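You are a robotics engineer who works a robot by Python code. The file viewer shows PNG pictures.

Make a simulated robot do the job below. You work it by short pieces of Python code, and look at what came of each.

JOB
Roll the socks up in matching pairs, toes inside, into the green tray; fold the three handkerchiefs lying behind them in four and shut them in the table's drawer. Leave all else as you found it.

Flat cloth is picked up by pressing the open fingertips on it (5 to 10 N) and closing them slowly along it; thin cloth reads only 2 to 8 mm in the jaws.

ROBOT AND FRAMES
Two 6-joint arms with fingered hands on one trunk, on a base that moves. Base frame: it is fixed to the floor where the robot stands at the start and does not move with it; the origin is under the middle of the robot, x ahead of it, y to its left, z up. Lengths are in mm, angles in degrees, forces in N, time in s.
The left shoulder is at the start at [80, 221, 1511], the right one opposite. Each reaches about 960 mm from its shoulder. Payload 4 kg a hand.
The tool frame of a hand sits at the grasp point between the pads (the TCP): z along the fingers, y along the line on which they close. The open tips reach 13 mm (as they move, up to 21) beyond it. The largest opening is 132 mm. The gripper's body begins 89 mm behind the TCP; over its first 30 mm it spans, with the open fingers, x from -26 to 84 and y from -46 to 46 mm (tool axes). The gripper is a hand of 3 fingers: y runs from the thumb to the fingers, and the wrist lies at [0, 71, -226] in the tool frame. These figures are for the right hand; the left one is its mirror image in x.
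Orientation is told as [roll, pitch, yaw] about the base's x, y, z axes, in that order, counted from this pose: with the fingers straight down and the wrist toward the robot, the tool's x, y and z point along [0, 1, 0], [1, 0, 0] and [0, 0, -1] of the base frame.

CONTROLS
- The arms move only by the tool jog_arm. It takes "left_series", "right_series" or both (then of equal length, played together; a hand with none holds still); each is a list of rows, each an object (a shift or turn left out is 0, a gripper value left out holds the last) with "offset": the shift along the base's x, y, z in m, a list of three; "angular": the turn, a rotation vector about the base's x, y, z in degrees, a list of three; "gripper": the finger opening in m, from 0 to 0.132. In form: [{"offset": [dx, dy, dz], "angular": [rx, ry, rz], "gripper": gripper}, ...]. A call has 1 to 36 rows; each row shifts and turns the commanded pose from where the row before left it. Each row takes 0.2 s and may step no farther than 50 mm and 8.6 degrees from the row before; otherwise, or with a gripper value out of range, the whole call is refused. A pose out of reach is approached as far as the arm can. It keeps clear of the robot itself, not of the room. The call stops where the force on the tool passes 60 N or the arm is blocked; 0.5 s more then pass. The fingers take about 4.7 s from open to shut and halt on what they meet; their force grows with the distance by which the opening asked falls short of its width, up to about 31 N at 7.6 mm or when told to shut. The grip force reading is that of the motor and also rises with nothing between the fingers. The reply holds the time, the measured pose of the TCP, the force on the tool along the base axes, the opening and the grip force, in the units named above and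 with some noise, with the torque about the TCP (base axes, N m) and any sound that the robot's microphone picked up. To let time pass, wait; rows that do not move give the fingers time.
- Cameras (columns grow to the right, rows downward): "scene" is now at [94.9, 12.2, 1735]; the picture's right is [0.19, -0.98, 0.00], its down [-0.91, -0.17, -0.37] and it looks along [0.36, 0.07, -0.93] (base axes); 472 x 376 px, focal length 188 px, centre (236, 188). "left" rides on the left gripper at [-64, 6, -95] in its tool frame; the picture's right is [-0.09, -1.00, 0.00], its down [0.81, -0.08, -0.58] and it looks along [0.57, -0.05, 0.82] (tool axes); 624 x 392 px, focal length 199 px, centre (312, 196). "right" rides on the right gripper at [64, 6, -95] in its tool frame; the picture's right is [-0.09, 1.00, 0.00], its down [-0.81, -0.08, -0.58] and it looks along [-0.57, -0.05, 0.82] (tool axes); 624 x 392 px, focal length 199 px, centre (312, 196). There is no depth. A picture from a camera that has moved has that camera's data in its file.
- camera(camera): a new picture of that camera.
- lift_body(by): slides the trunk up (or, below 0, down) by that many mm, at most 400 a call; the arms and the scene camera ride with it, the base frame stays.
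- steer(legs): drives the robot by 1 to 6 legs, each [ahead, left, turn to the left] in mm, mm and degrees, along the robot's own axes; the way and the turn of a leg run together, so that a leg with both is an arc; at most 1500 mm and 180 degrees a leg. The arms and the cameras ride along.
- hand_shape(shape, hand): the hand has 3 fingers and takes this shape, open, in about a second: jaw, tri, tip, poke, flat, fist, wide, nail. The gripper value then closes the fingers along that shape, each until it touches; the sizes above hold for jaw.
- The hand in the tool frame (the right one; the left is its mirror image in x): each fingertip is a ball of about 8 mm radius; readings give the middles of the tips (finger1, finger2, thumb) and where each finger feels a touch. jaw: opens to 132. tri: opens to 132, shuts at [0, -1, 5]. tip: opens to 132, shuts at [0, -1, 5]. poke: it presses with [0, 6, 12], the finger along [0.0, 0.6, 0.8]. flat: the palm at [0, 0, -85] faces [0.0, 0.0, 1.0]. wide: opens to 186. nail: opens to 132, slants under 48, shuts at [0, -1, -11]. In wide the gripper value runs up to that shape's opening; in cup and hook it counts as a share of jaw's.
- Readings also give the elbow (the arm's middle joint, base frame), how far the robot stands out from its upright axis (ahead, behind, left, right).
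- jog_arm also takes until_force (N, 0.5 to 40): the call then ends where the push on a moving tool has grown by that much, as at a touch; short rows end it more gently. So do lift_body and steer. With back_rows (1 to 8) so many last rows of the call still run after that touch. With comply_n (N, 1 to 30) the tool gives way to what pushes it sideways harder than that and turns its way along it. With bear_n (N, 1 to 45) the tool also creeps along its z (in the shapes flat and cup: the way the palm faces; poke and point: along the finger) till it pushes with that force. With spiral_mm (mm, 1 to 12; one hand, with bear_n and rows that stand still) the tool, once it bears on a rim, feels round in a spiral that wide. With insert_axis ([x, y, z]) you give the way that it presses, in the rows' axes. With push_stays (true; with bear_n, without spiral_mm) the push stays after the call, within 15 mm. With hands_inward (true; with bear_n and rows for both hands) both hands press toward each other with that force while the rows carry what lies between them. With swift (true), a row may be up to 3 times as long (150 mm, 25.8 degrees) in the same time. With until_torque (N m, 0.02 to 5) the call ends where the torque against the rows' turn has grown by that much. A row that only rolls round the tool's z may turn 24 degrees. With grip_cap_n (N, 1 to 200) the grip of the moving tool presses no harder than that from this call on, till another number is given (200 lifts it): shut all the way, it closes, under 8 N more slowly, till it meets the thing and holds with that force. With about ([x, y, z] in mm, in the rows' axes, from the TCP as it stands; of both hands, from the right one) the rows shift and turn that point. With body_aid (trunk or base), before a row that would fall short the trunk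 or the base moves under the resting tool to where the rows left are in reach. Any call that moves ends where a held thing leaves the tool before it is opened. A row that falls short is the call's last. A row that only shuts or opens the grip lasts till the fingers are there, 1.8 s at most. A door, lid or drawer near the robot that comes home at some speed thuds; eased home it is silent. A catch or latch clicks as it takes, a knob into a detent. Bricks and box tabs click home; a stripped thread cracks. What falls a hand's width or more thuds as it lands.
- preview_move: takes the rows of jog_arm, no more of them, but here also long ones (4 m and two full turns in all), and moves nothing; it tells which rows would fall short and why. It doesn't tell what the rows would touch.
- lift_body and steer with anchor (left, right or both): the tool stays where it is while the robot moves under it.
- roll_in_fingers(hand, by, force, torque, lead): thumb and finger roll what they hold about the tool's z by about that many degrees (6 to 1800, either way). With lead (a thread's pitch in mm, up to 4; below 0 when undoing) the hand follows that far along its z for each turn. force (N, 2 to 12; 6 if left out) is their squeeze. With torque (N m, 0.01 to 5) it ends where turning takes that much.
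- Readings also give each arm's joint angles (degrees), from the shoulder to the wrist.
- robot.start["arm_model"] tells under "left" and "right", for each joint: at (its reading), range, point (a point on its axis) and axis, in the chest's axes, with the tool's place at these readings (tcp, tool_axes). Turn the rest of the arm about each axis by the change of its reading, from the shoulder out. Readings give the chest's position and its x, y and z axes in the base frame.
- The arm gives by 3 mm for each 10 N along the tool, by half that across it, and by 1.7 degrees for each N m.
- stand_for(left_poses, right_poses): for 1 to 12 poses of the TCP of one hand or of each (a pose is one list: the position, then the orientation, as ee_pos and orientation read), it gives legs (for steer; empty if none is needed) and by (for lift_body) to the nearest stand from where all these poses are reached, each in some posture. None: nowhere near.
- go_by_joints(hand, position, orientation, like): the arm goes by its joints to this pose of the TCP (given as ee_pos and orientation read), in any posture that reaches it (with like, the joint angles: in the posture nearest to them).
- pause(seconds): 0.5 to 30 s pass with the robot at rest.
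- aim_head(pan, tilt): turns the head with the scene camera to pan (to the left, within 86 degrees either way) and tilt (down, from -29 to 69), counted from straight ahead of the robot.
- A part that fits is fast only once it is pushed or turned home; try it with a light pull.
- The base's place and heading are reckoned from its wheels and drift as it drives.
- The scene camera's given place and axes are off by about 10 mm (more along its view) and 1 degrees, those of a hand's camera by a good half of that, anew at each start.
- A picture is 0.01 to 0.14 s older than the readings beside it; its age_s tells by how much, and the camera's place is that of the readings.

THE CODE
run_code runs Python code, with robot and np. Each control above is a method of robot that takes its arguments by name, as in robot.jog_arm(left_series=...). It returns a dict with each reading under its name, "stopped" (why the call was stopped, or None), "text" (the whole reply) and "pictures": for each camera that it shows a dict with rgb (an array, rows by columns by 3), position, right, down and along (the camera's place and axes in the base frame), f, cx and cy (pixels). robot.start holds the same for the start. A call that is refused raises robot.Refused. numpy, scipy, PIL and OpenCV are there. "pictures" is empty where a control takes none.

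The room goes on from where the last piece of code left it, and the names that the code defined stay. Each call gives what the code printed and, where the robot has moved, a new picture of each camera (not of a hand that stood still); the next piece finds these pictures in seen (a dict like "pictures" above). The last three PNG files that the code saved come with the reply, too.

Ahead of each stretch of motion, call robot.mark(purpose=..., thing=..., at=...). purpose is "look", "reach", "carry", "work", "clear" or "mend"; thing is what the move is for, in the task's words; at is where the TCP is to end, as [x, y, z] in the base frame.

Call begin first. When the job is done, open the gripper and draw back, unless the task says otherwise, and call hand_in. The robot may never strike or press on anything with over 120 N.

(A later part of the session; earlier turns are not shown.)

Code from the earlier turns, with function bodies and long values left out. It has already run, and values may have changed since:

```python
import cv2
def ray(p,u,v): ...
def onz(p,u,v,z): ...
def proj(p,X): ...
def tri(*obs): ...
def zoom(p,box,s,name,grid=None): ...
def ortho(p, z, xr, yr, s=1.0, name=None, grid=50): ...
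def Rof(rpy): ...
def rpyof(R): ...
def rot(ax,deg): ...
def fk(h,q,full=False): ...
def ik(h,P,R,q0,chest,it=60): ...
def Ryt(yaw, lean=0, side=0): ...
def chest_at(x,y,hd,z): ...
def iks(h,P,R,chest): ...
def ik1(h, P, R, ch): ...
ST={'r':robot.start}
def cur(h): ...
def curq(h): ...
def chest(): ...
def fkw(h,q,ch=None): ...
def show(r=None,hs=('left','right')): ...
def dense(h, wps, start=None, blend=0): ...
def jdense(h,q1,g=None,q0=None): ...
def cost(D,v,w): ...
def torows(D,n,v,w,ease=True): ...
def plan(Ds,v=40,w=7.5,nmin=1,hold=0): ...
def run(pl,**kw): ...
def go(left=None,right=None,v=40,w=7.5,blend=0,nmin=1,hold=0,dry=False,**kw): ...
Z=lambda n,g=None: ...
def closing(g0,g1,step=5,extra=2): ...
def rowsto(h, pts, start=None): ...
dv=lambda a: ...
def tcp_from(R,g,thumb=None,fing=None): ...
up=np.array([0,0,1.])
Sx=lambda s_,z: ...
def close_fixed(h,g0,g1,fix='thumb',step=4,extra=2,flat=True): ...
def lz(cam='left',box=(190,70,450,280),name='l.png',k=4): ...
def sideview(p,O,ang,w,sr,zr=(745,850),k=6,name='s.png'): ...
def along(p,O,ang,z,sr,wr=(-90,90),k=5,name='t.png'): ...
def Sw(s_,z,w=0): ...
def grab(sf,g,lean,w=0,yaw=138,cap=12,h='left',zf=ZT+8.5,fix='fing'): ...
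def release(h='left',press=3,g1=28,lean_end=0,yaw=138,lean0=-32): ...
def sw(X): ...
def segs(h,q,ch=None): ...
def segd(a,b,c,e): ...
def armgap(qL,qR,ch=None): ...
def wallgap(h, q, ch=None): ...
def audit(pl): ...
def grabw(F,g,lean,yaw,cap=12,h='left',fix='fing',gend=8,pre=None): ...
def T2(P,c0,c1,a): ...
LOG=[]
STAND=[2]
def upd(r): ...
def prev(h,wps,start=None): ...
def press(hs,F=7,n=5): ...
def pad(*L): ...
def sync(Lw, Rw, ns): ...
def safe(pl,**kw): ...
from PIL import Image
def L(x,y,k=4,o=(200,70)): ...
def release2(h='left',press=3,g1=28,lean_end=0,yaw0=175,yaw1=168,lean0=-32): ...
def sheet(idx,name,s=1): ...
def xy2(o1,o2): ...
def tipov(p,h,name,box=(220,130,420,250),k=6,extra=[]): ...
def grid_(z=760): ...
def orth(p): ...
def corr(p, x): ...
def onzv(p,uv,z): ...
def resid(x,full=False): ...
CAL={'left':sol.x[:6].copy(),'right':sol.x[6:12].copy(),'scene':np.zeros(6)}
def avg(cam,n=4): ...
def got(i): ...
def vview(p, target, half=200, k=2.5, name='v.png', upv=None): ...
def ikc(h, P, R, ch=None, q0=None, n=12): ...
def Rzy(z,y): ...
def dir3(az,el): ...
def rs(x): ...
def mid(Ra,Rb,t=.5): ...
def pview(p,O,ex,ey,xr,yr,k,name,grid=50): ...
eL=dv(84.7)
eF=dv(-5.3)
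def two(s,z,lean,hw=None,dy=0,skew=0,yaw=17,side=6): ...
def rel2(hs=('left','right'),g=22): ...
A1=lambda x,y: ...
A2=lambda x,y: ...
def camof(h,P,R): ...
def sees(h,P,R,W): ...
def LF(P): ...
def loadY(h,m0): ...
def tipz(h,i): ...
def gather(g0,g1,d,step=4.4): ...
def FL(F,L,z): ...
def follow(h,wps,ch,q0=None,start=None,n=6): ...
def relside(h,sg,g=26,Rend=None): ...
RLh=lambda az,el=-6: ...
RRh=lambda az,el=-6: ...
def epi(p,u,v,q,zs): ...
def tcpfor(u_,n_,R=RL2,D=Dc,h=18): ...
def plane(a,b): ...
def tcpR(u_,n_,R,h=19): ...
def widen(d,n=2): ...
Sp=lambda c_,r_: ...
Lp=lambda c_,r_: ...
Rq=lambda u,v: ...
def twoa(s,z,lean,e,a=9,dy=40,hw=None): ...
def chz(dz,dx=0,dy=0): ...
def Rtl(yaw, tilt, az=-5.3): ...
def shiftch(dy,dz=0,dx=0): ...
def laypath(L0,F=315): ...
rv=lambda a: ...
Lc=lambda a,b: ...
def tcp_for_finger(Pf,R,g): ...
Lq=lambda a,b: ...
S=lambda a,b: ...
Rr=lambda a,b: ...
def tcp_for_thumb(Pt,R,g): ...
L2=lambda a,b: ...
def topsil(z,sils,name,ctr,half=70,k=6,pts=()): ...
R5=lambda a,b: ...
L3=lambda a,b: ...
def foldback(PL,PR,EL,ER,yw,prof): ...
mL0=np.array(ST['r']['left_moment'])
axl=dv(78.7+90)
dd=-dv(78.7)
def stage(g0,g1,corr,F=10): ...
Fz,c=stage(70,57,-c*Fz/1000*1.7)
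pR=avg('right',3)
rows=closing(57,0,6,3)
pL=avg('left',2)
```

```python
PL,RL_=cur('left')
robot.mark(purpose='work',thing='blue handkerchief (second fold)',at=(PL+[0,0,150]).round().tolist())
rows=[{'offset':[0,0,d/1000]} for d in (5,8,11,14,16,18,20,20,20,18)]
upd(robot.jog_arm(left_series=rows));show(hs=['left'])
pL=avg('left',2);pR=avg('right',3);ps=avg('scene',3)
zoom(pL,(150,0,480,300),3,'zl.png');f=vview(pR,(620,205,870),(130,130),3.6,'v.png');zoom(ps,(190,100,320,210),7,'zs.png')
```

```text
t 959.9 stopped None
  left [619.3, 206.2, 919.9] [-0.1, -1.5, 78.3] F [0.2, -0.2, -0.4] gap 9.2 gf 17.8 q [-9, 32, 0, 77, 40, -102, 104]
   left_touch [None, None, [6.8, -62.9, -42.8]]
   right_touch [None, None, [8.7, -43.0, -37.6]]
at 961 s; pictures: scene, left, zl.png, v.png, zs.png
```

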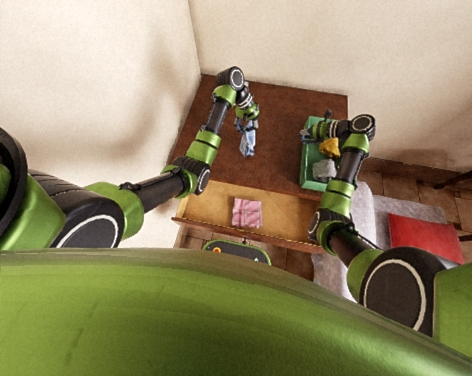

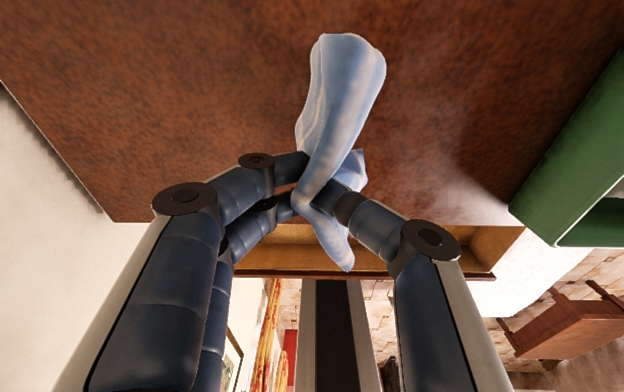

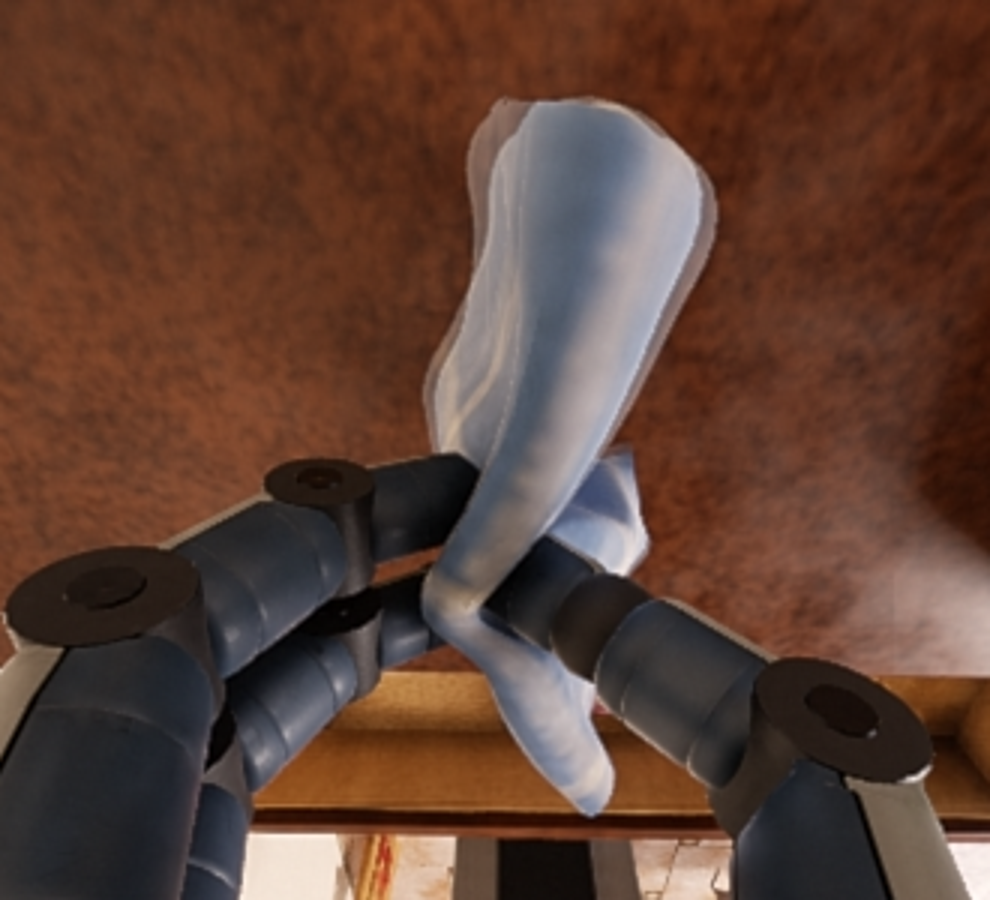

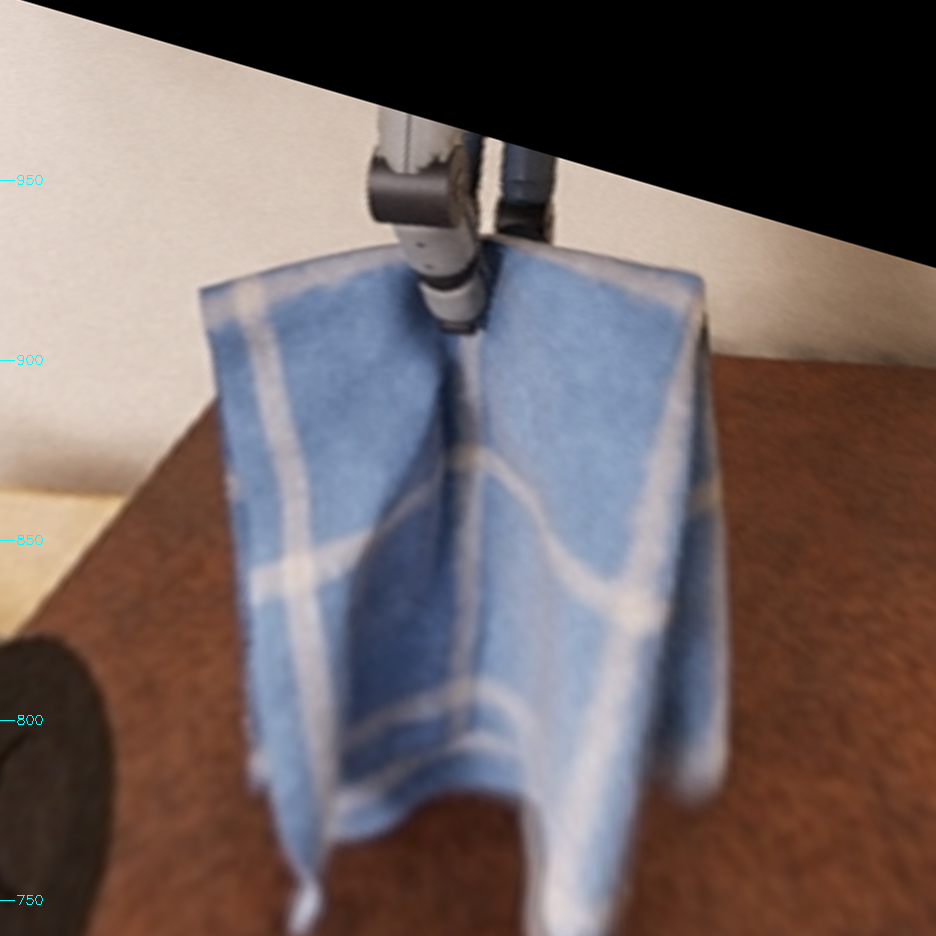

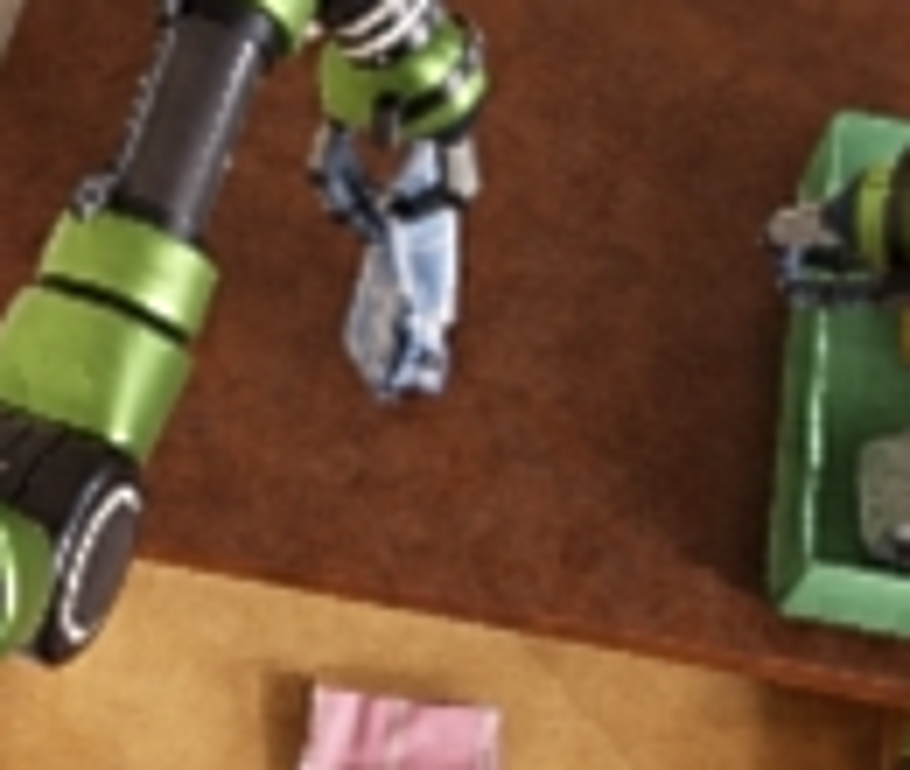

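```python
dy=-220
A=(FL(324,-100-dy,905),Ryt(84.7,0,12))
robot.mark(purpose='carry',thing='blue handkerchief into the drawer',at=FL(313,56,649).round().tolist())
Ds={'left':dense('left',[(FL(470,200,938),Ryt(83,-2,9),None),(A[0],A[1],None)],blend=60)}
safe(plan(Ds,v=28))
upd(robot.steer(legs=[[0,dy,0]]));STAND[0]+=1;show();print(chest()[0],LF(cur('left')[0]))
ps=avg('scene',4);ortho(ps,622,(150,480),(-250,350),2,'o.png')
pL=avg('left',3);ortho(pL,622,(150,480),(-250,350),2,'ol.png')
```

```text
rows 13 min arm gap 100 (row 12), wall gap 158, min z L 905 R 918
t 966.3 stopped None
  left [311.4, -127.9, 904.7] [-11.9, 0.0, 84.4] F [1.4, 0.6, -0.5] gap 9.2 gf 18.2 q [-44, -4, 0, 123, 21, -82, 134]
  right [583.9, -268.6, 917.7] [20.8, 17.0, -93.6] F [-0.6, 0.4, 1.1] gap 0.0 gf 2.8 q [11, 21, 0, 87, 60, -95, 84]
   left_touch [None, None, [6.8, -62.9, -42.8]]
   right_touch [None, None, [8.7, -43.0, -37.6]]
[ -41.8  -11.9 1371.6] [321.9 -98.6]
at 967 s; pictures: scene, right, left, o.png, ol.png
```

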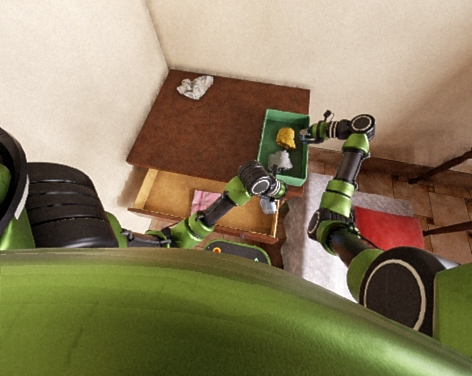

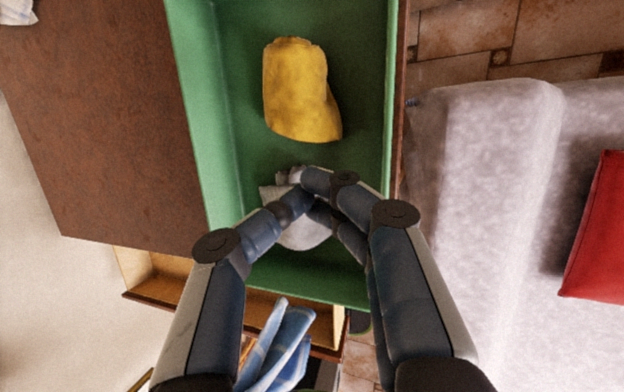

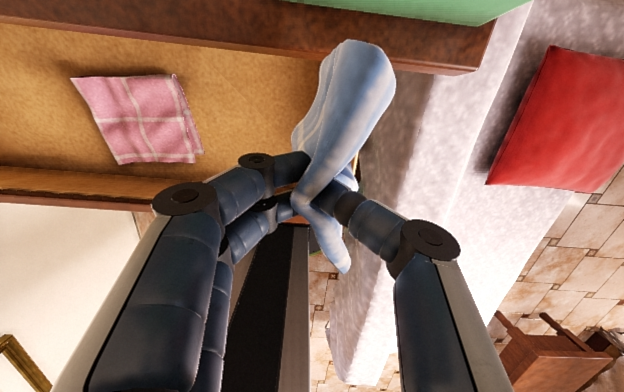

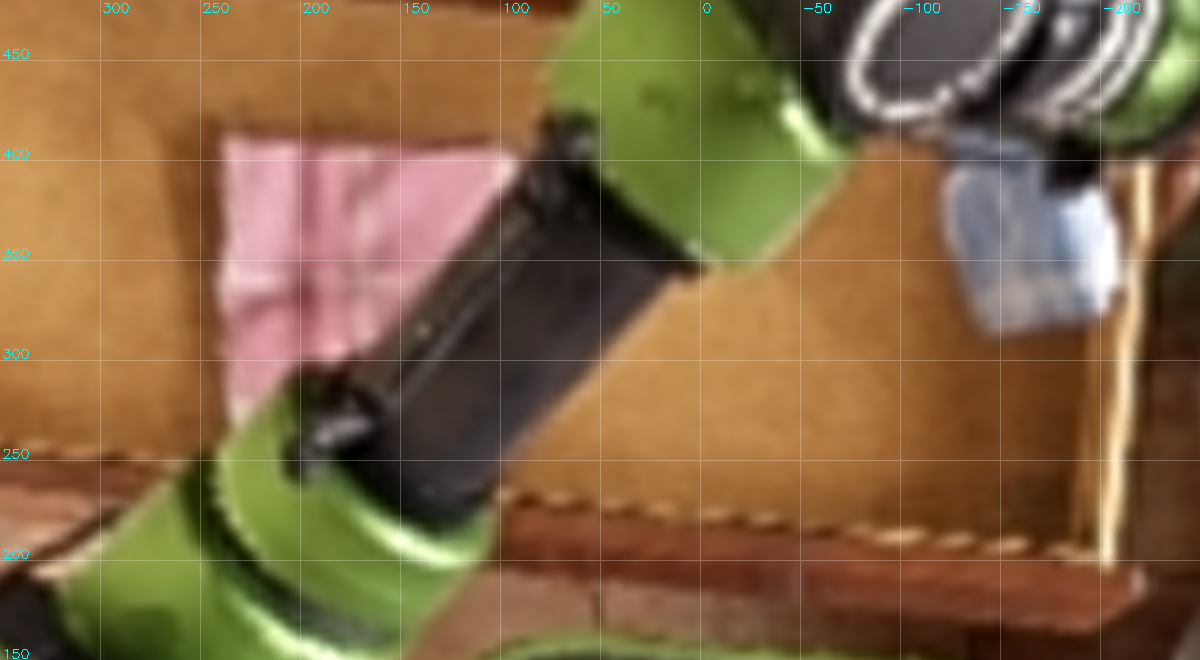

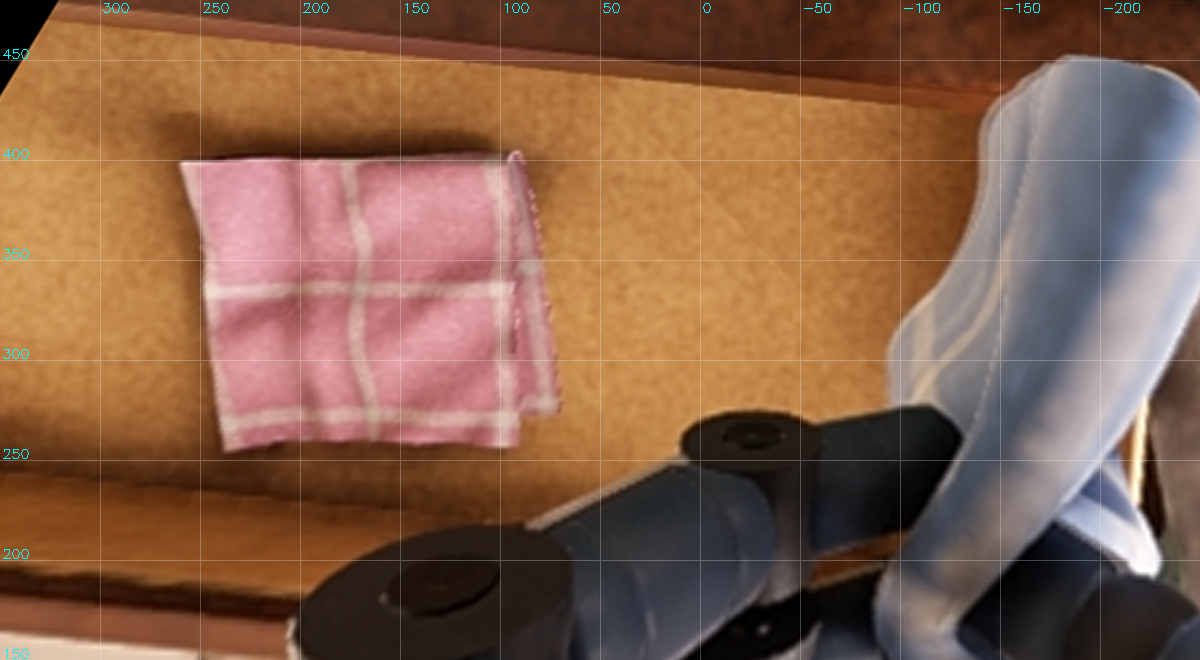

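```python
L0=-118;F=316
W=[(FL(F+2,-102,820),Ryt(84.7,1,8)),(FL(F,L0+2,784),Ryt(84.7,2,5))]
for dl,z,le in [(5,765,3),(29,745,8),(68,729,14),(103,705,20),(136,682,26),(160,662,32),(174,649,36)]:
    W.append((FL(F,L0+dl,z),Ryt(84.7,le,5*max(0,1-dl/100))))
pl=sync(W,None,[4,2,1,2,2,2,2,2,2])
safe(pl);show(hs=['left'])
pL=avg('left',3);ps=avg('scene',4)
ortho(ps,624,(150,480),(-250,200),2.4,'o.png');zoom(pL,(220,0,520,300),3.2,'zl.png')
```

```text
rows 21 min arm gap 100 (row 0), wall gap 340, min z L 649 R 918
t 974.9 stopped None
  left [319.7, 26.9, 648.4] [-0.2, 35.8, 84.8] F [2.0, -1.7, 0.3] gap 9.0 gf 18.3 q [9, -6, 0, 66, 74, -90, 59]
   left_touch [None, None, [6.8, -62.9, -42.8]]
   right_touch [None, None, [8.7, -43.0, -37.6]]
at 976 s; pictures: scene, left, o.png, zl.png
```

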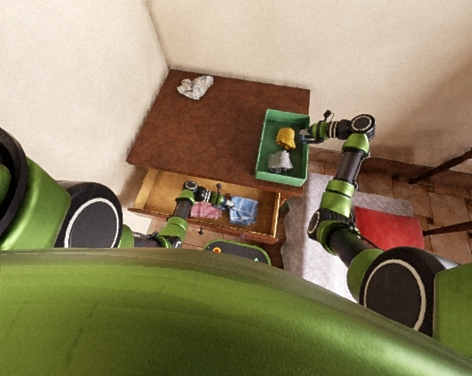

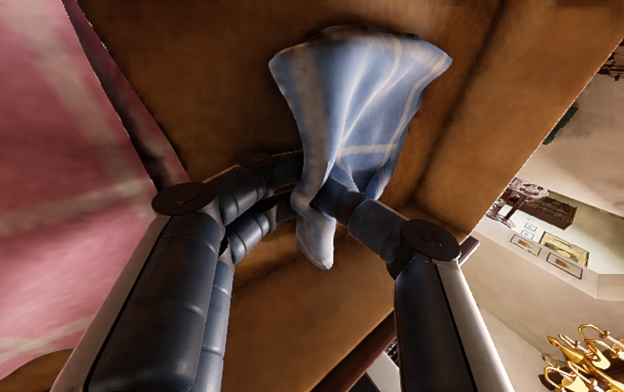

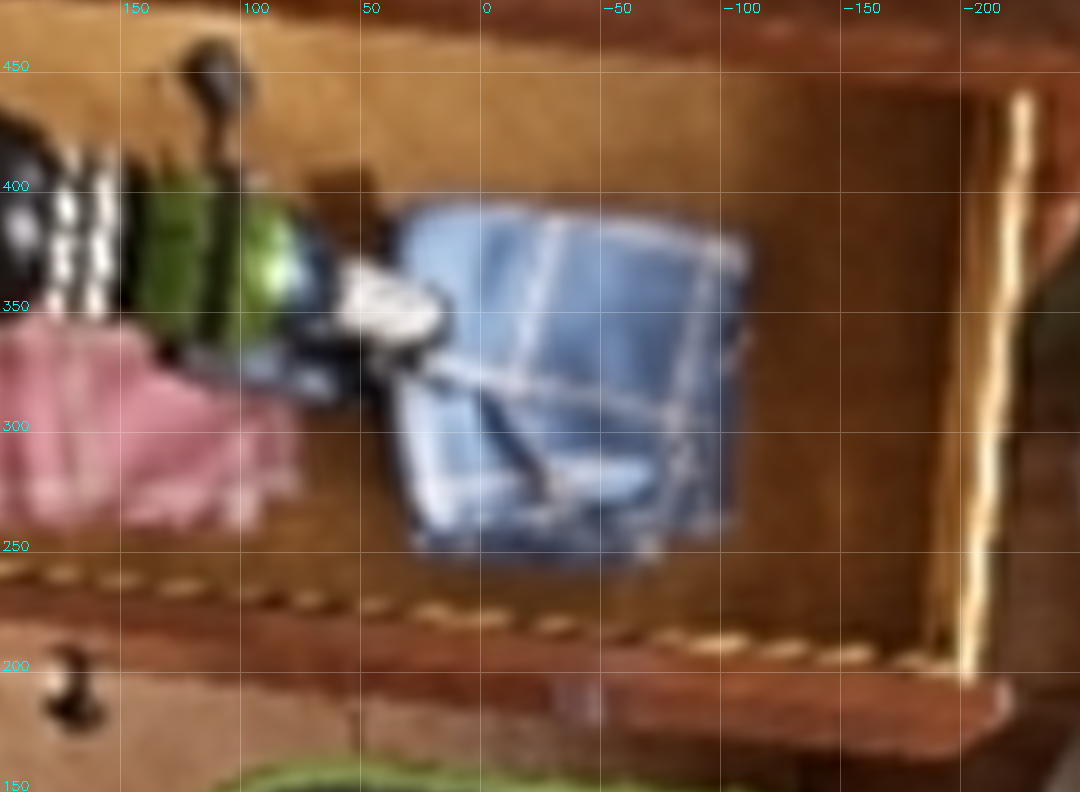

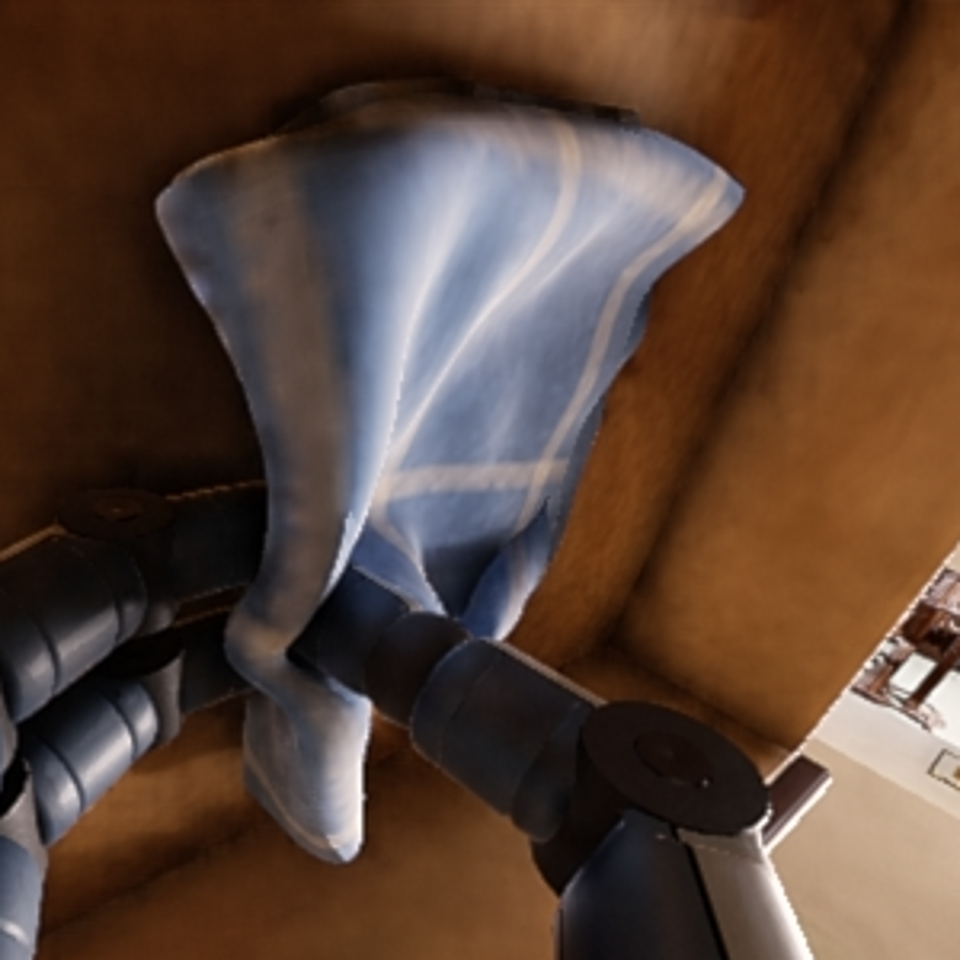

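```python
PL,RL_=cur('left')
robot.mark(purpose='clear',thing='blue handkerchief',at=(PL+eL*50+up*100).round().tolist())
o=lambda l,z:((eL*l+up*z)/1000).tolist()
rv=lambda a:(eF*a).tolist()
relrows=[{'gripper':.016},{'gripper':.021,'offset':o(3,0)},{'gripper':.026,'offset':o(8,1)},{'offset':o(12,3)},{'offset':o(13,9)},{'offset':o(10,18)},
      {'offset':o(4,24),'angular':rv(4)},{'offset':o(0,26),'angular':rv(5)},{'offset':o(-4,22),'angular':rv(5)}]
upd(robot.jog_arm(left_series=relrows));show(hs=['left'])
pL=avg('left',4);ps=avg('scene',6)
ortho(ps,626,(150,480),(-250,200),2.4,'o.png');ortho(pL,628,(180,440),(-200,200),2.6,'ol.png');zoom(pL,(250,0,480,210),4.5,'zl.png')
```

```text
t 978.7 stopped None
  left [323.6, 72.9, 751.8] [0.2, 22.2, 85.1] F [1.4, -0.9, -0.3] gap 25.3 gf 0.0 q [11, -15, 0, 100, 61, -96, 82]
   left_touch [None, None, [6.8, -62.9, -42.8]]
   right_touch [None, None, [8.7, -43.0, -37.6]]
at 980 s; pictures: scene, left, o.png, ol.png, zl.png
```

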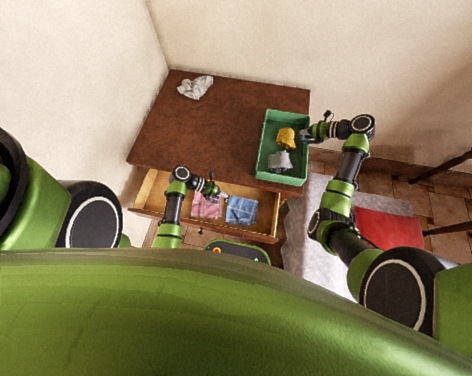

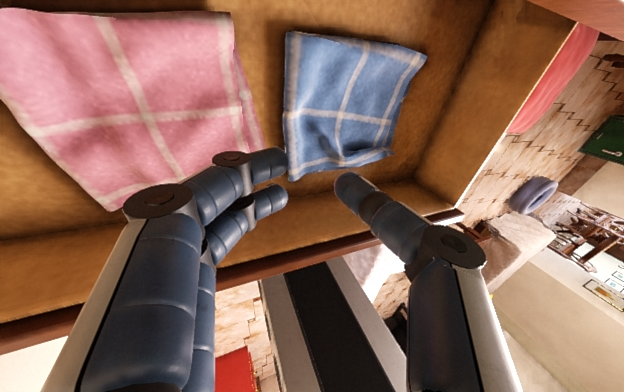

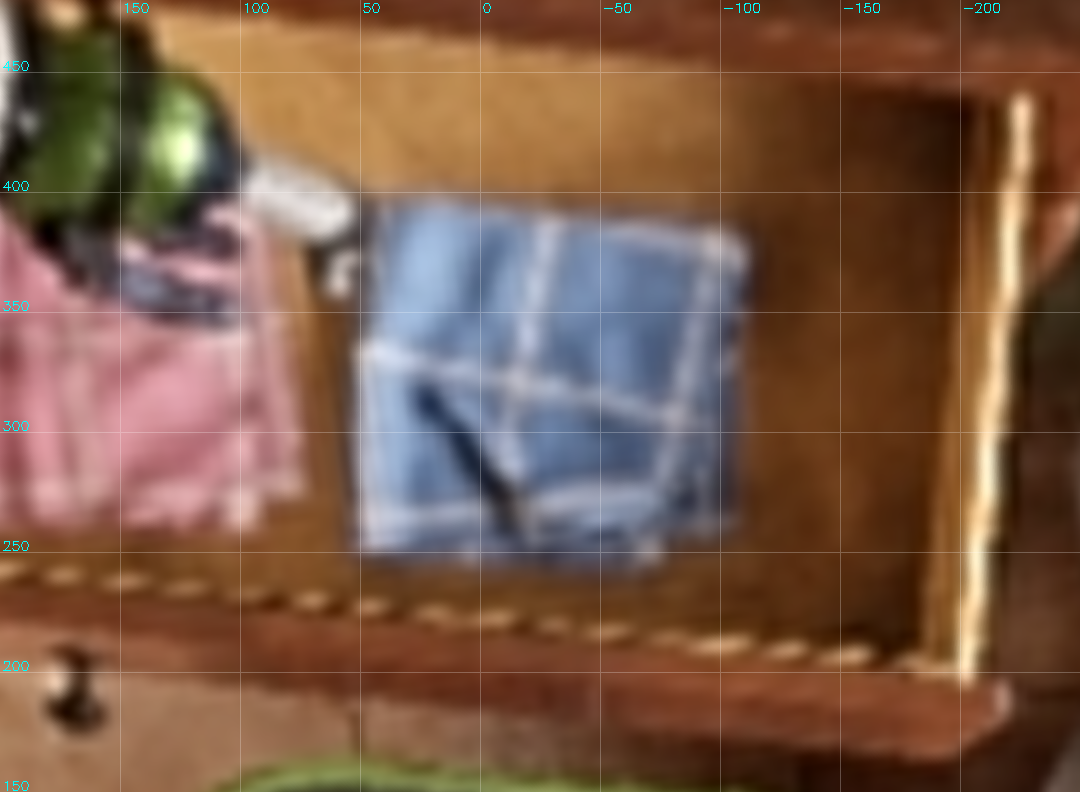

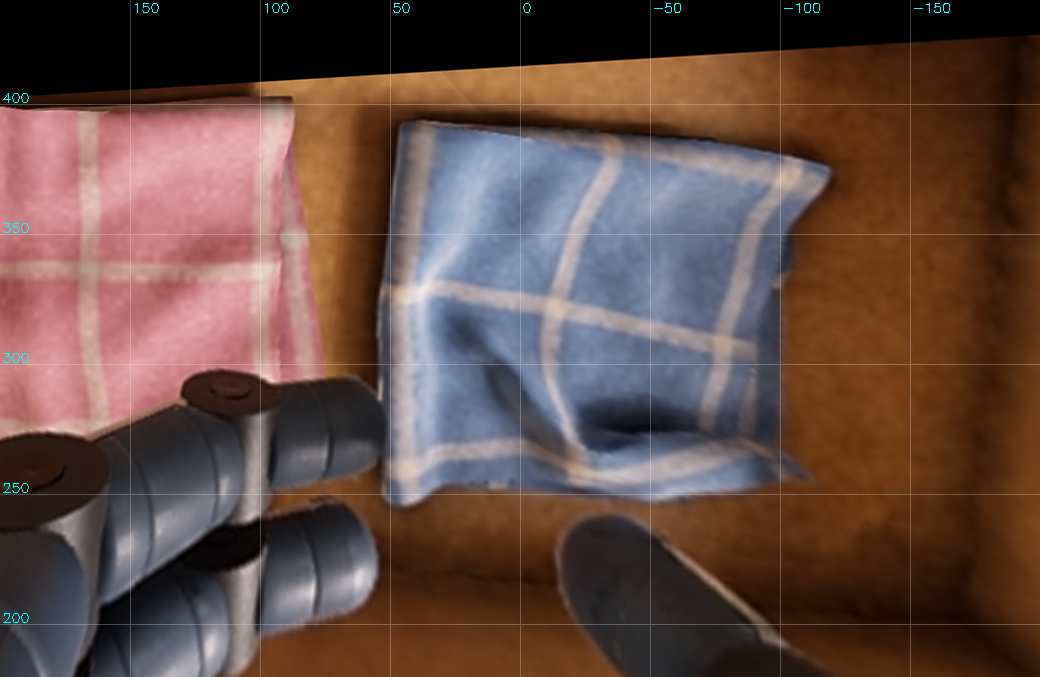

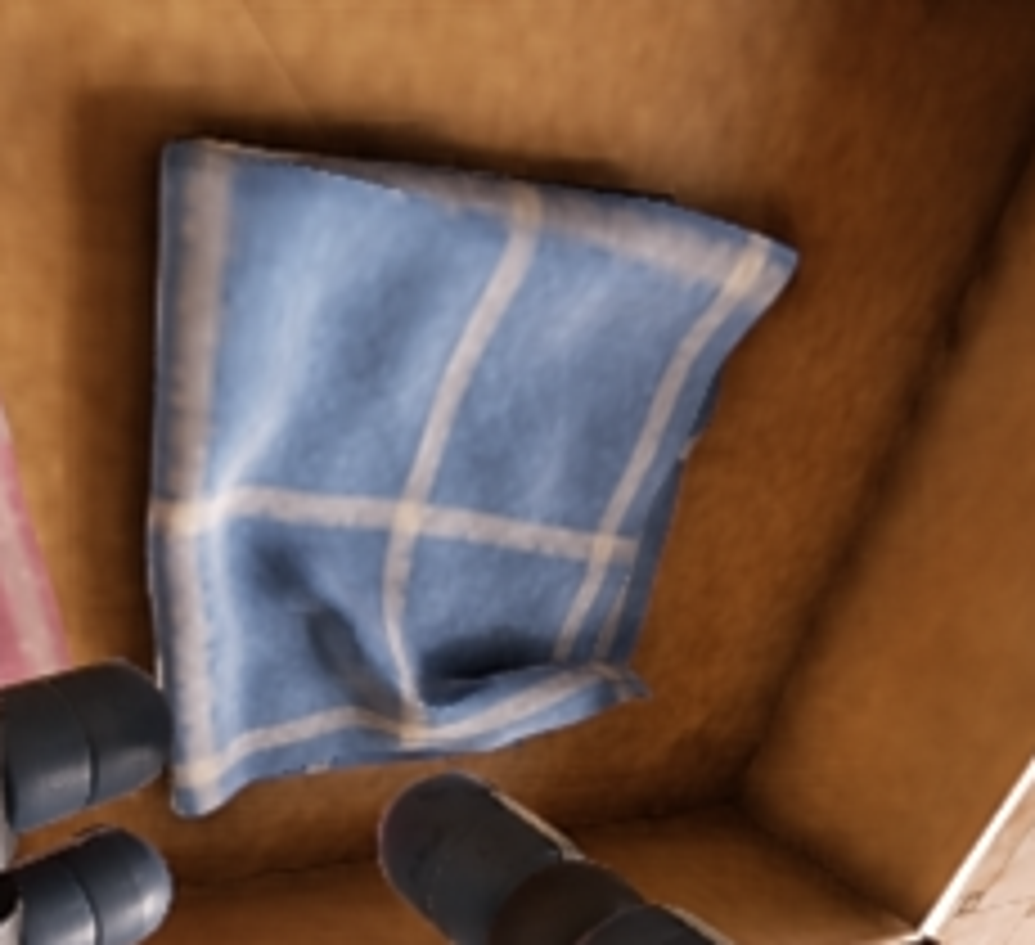

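```python
ps=avg('scene',10)
zoom(ps,(220,190,270,235),18,'zs.png');im=np.array(Image.open('zs.png'))
Lz=lambda a,b:(pL,250+a/4.5,b/4.5)
for (a,b),col in [((650,692),(255,0,0)),((600,675),(255,255,0)),((415,730),(0,255,0)),((200,770),(0,255,255)),((745,270),(255,0,255)),((205,160),(255,128,0)),((405,520),(255,255,255)),((605,548),(0,0,0))]:
    for z in (620,630,640,650,660):
        X=onz(*Lz(a,b),z);uv=proj(ps,X);c=(int((uv[0]-220)*18),int((uv[1]-190)*18));cv2.circle(im,c,3,col,-1);cv2.putText(im,str(z-620),(c[0]+3,c[1]-3),0,.35,col,1)
Image.fromarray(im).save('zs.png')
pR=avg('right',4);zoom(pR,(120,270,360,392),4.5,'zr.png')
```

```text
at 983 s; pictures: zs.png, zr.png
```

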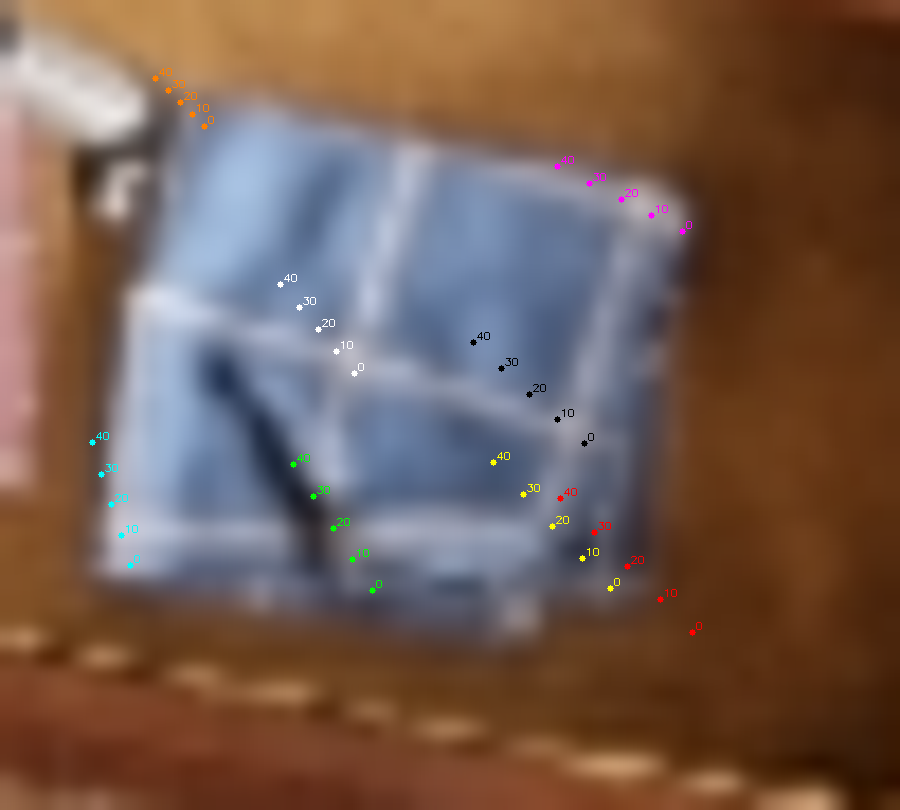

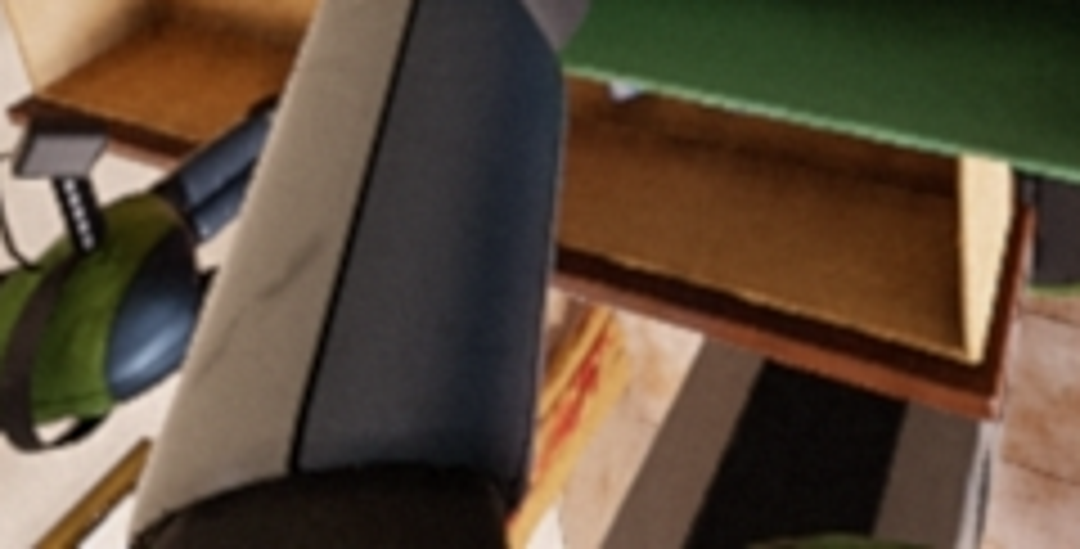

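```python
Wc=np.array([1010,330,775.])
cands=[]
for i,p in enumerate(LOG):
    q=corr(p,CAL[p['cam']]);uv=proj(q,Wc);dep=(Wc-q['position'])@q['along'];H,Wd=q['rgb'].shape[:2]
    if dep>0 and 25<uv[0]<Wd-25 and 20<uv[1]<H-20 and p['cam']!='scene':
        d=Wc-q['position'];cands.append((round(float(np.linalg.norm(d))),i,p['cam'],round(p['t']),q['position'].round().tolist(),uv.round().tolist()))
cands.sort();print(len(LOG));[print(c) for c in cands[:25]]
ortho(ps,772,(880,1160),(190,470),3.5,'o.png')
```

```text
441
(363, 260, 'right', 675, [862.0, 80.0, 992.0], [69.0, 106.0])
(364, 160, 'left', 502, [708.0, 303.0, 975.0], [299.0, 162.0])
(414, 328, 'left', 786, [647.0, 285.0, 969.0], [280.0, 170.0])
(436, 152, 'right', 483, [686.0, 189.0, 1031.0], [248.0, 185.0])
(439, 151, 'right', 480, [681.0, 192.0, 1030.0], [250.0, 183.0])
(442, 262, 'left', 675, [610.0, 339.0, 963.0], [238.0, 55.0])
(442, 264, 'left', 677, [610.0, 339.0, 963.0], [238.0, 55.0])
(442, 266, 'left', 682, [610.0, 339.0, 963.0], [238.0, 55.0])
(450, 129, 'left', 446, [688.0, 120.0, 1009.0], [171.0, 192.0])
(450, 130, 'left', 449, [688.0, 120.0, 1009.0], [171.0, 192.0])
(453, 163, 'left', 505, [574.0, 312.0, 894.0], [162.0, 169.0])
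(457, 166, 'left', 506, [563.0, 309.0, 867.0], [124.0, 179.0])
(471, 153, 'right', 487, [671.0, 165.0, 1057.0], [219.0, 146.0])
(478, 420, 'left', 926, [542.0, 309.0, 869.0], [128.0, 194.0])
(480, 127, 'left', 444, [651.0, 111.0, 1006.0], [203.0, 174.0])
(487, 125, 'left', 443, [605.0, 193.0, 1007.0], [162.0, 181.0])
(489, 149, 'right', 478, [627.0, 162.0, 1028.0], [284.0, 170.0])
(497, 313, 'right', 751, [648.0, 87.0, 1014.0], [343.0, 154.0])
(497, 332, 'left', 790, [524.0, 291.0, 870.0], [123.0, 188.0])
(500, 317, 'right', 758, [636.0, 92.0, 1007.0], [348.0, 150.0])
(501, 168, 'left', 508, [534.0, 340.0, 931.0], [153.0, 154.0])
(504, 315, 'right', 753, [623.0, 113.0, 1014.0], [358.0, 154.0])
(507, 311, 'right', 748, [645.0, 72.0, 1014.0], [338.0, 152.0])
(508, 268, 'left', 690, [610.0, 339.0, 1088.0], [256.0, 115.0])
(512, 307, 'right', 744, [628.0, 84.0, 1011.0], [285.0, 150.0])
at 983 s; pictures: o.png
```

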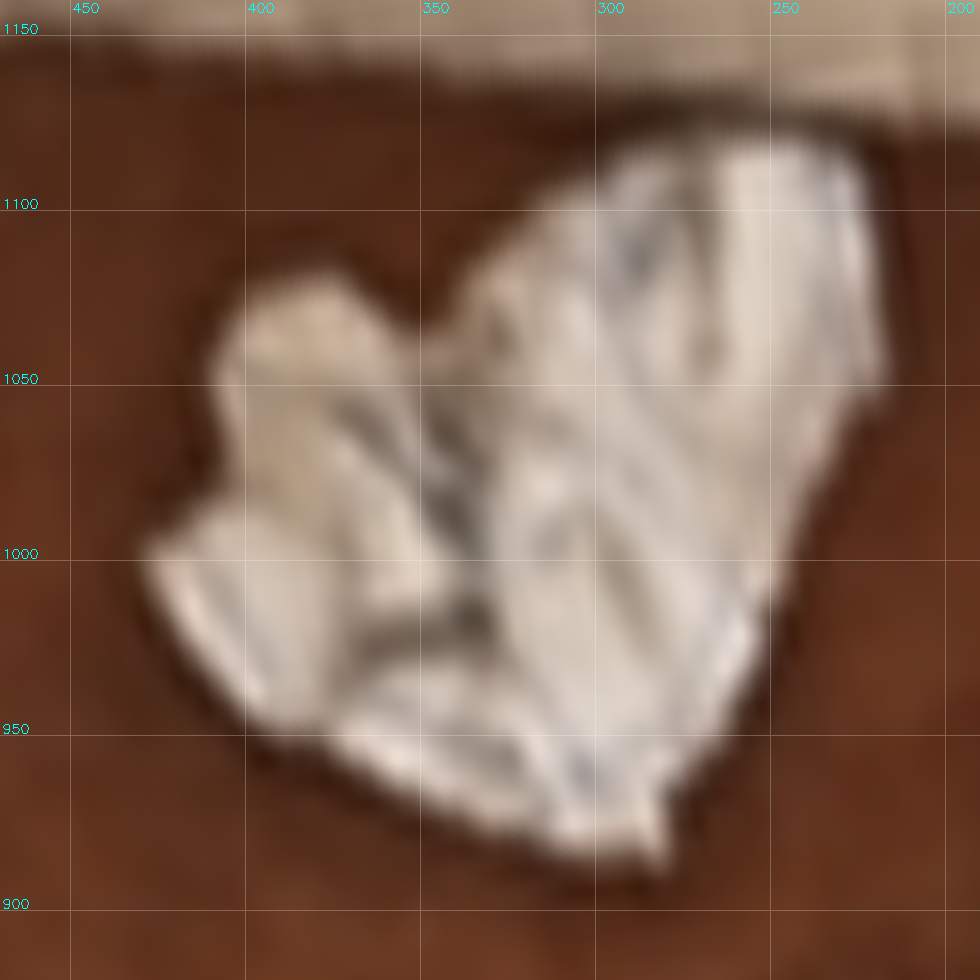

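```python
def lg(i): p=LOG[i];q=corr(p,CAL[p['cam']]);q['id']=i;return q
def look_at(p,T,half=130,k=3.6,name='v.png'):
    # virtual camera looking straight at T, upright
    T=np.array(T,float);a=T-p['position'];a/=np.linalg.norm(a);rt=np.cross(a,up);rt/=np.linalg.norm(rt);dn=np.cross(a,rt)
    hw,hh=(half,half) if np.isscalar(half) else half
    S_,D_=np.meshgrid(np.arange(-hw,hw,1/k),np.arange(-hh,hh,1/k));W=T+S_[...,None]*rt+D_[...,None]*dn
    uv=proj(p,W).astype(np.float32);im=cv2.remap(np.ascontiguousarray(p['rgb']),uv[...,0]-.5,uv[...,1]-.5,cv2.INTER_CUBIC)
    Image.fromarray(im).save(name)
    return lambda c_,r_:(p,*proj(p,T+(c_/k-hw)*rt+(r_/k-hh)*dn))
fa=look_at(lg(260),Wc,(150,110),3.6,'a.png');fb=look_at(lg(262),Wc,(150,90),3.6,'b.png');fc=look_at(lg(268),Wc,(150,100),3.6,'c.png')
```

```text
at 983 s; pictures: a.png, b.png, c.png
```

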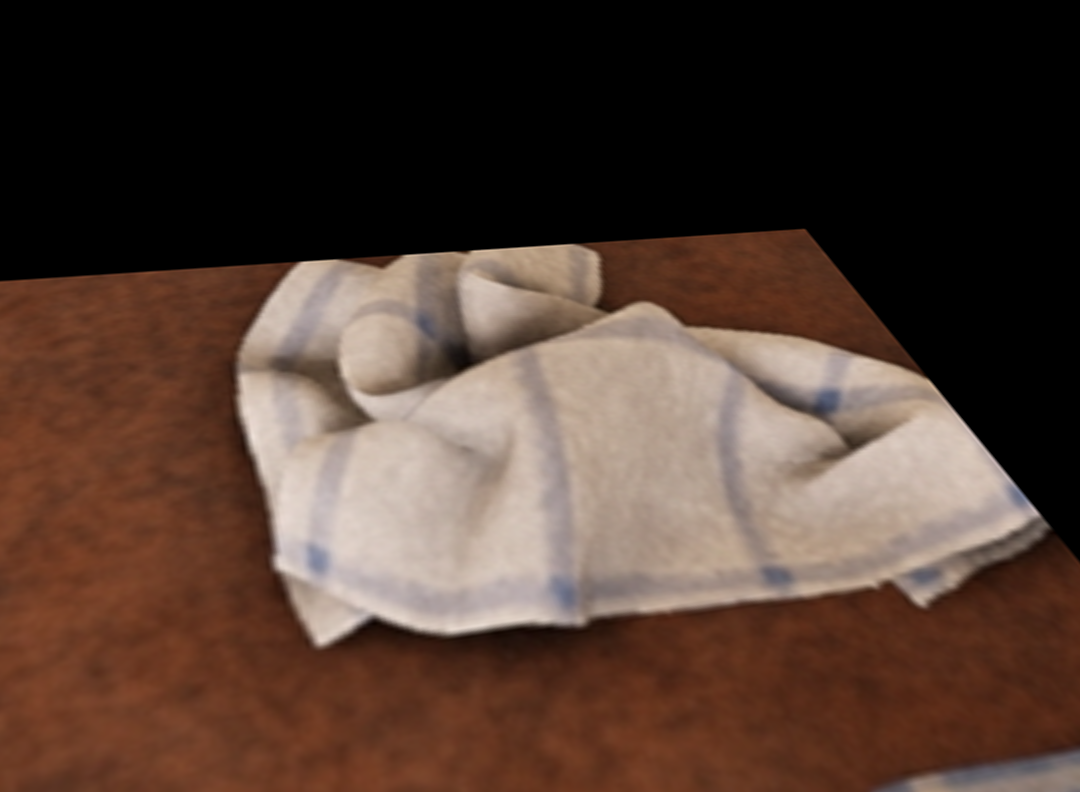

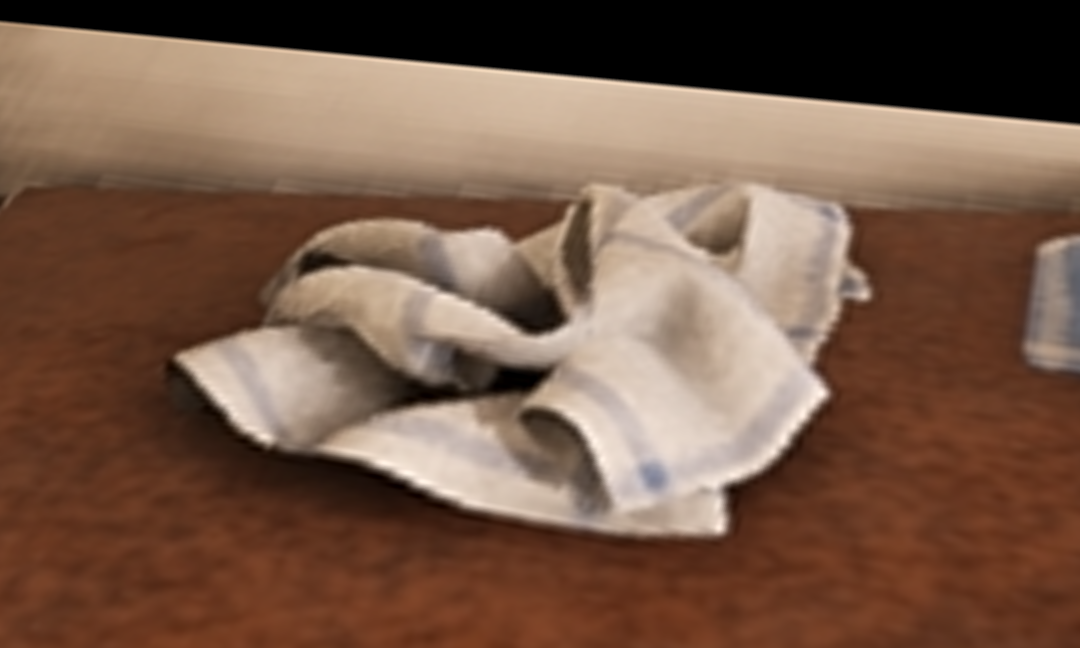

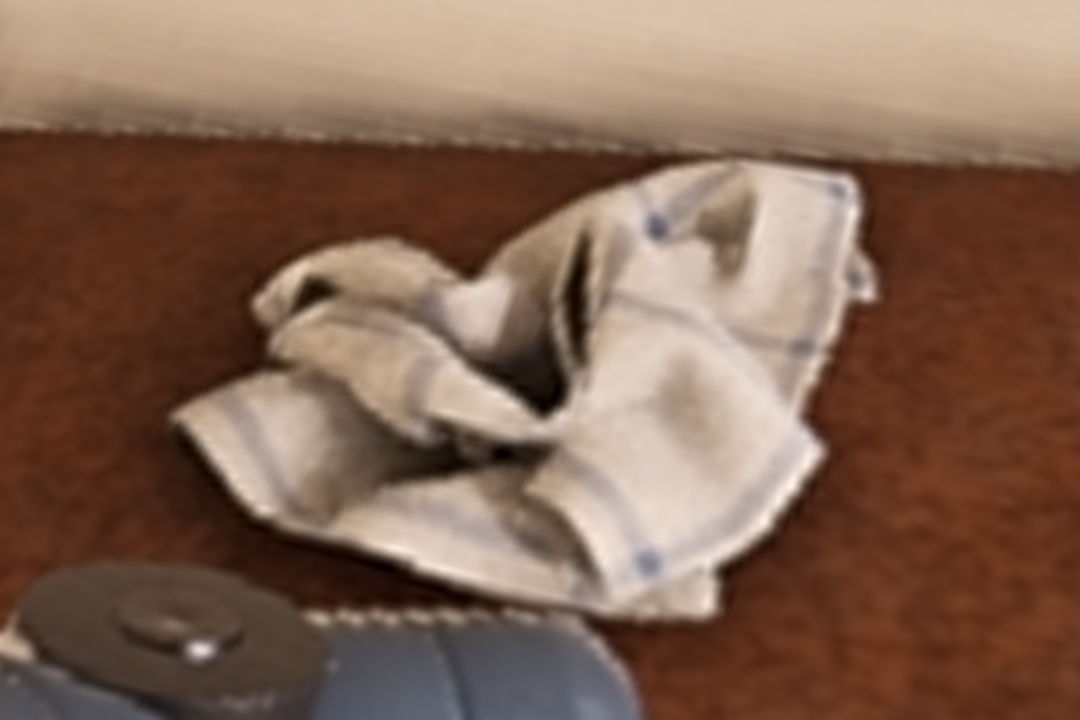

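```python
T0=np.array([935,300,772.])
fa=look_at(lg(260),T0,(70,55),7.5,'a.png');fb=look_at(lg(262),T0,(70,50),7.5,'b.png');fc=look_at(lg(268),T0,(70,50),7.5,'c.png')
```

```text
at 983 s; pictures: a.png, b.png, c.png
```

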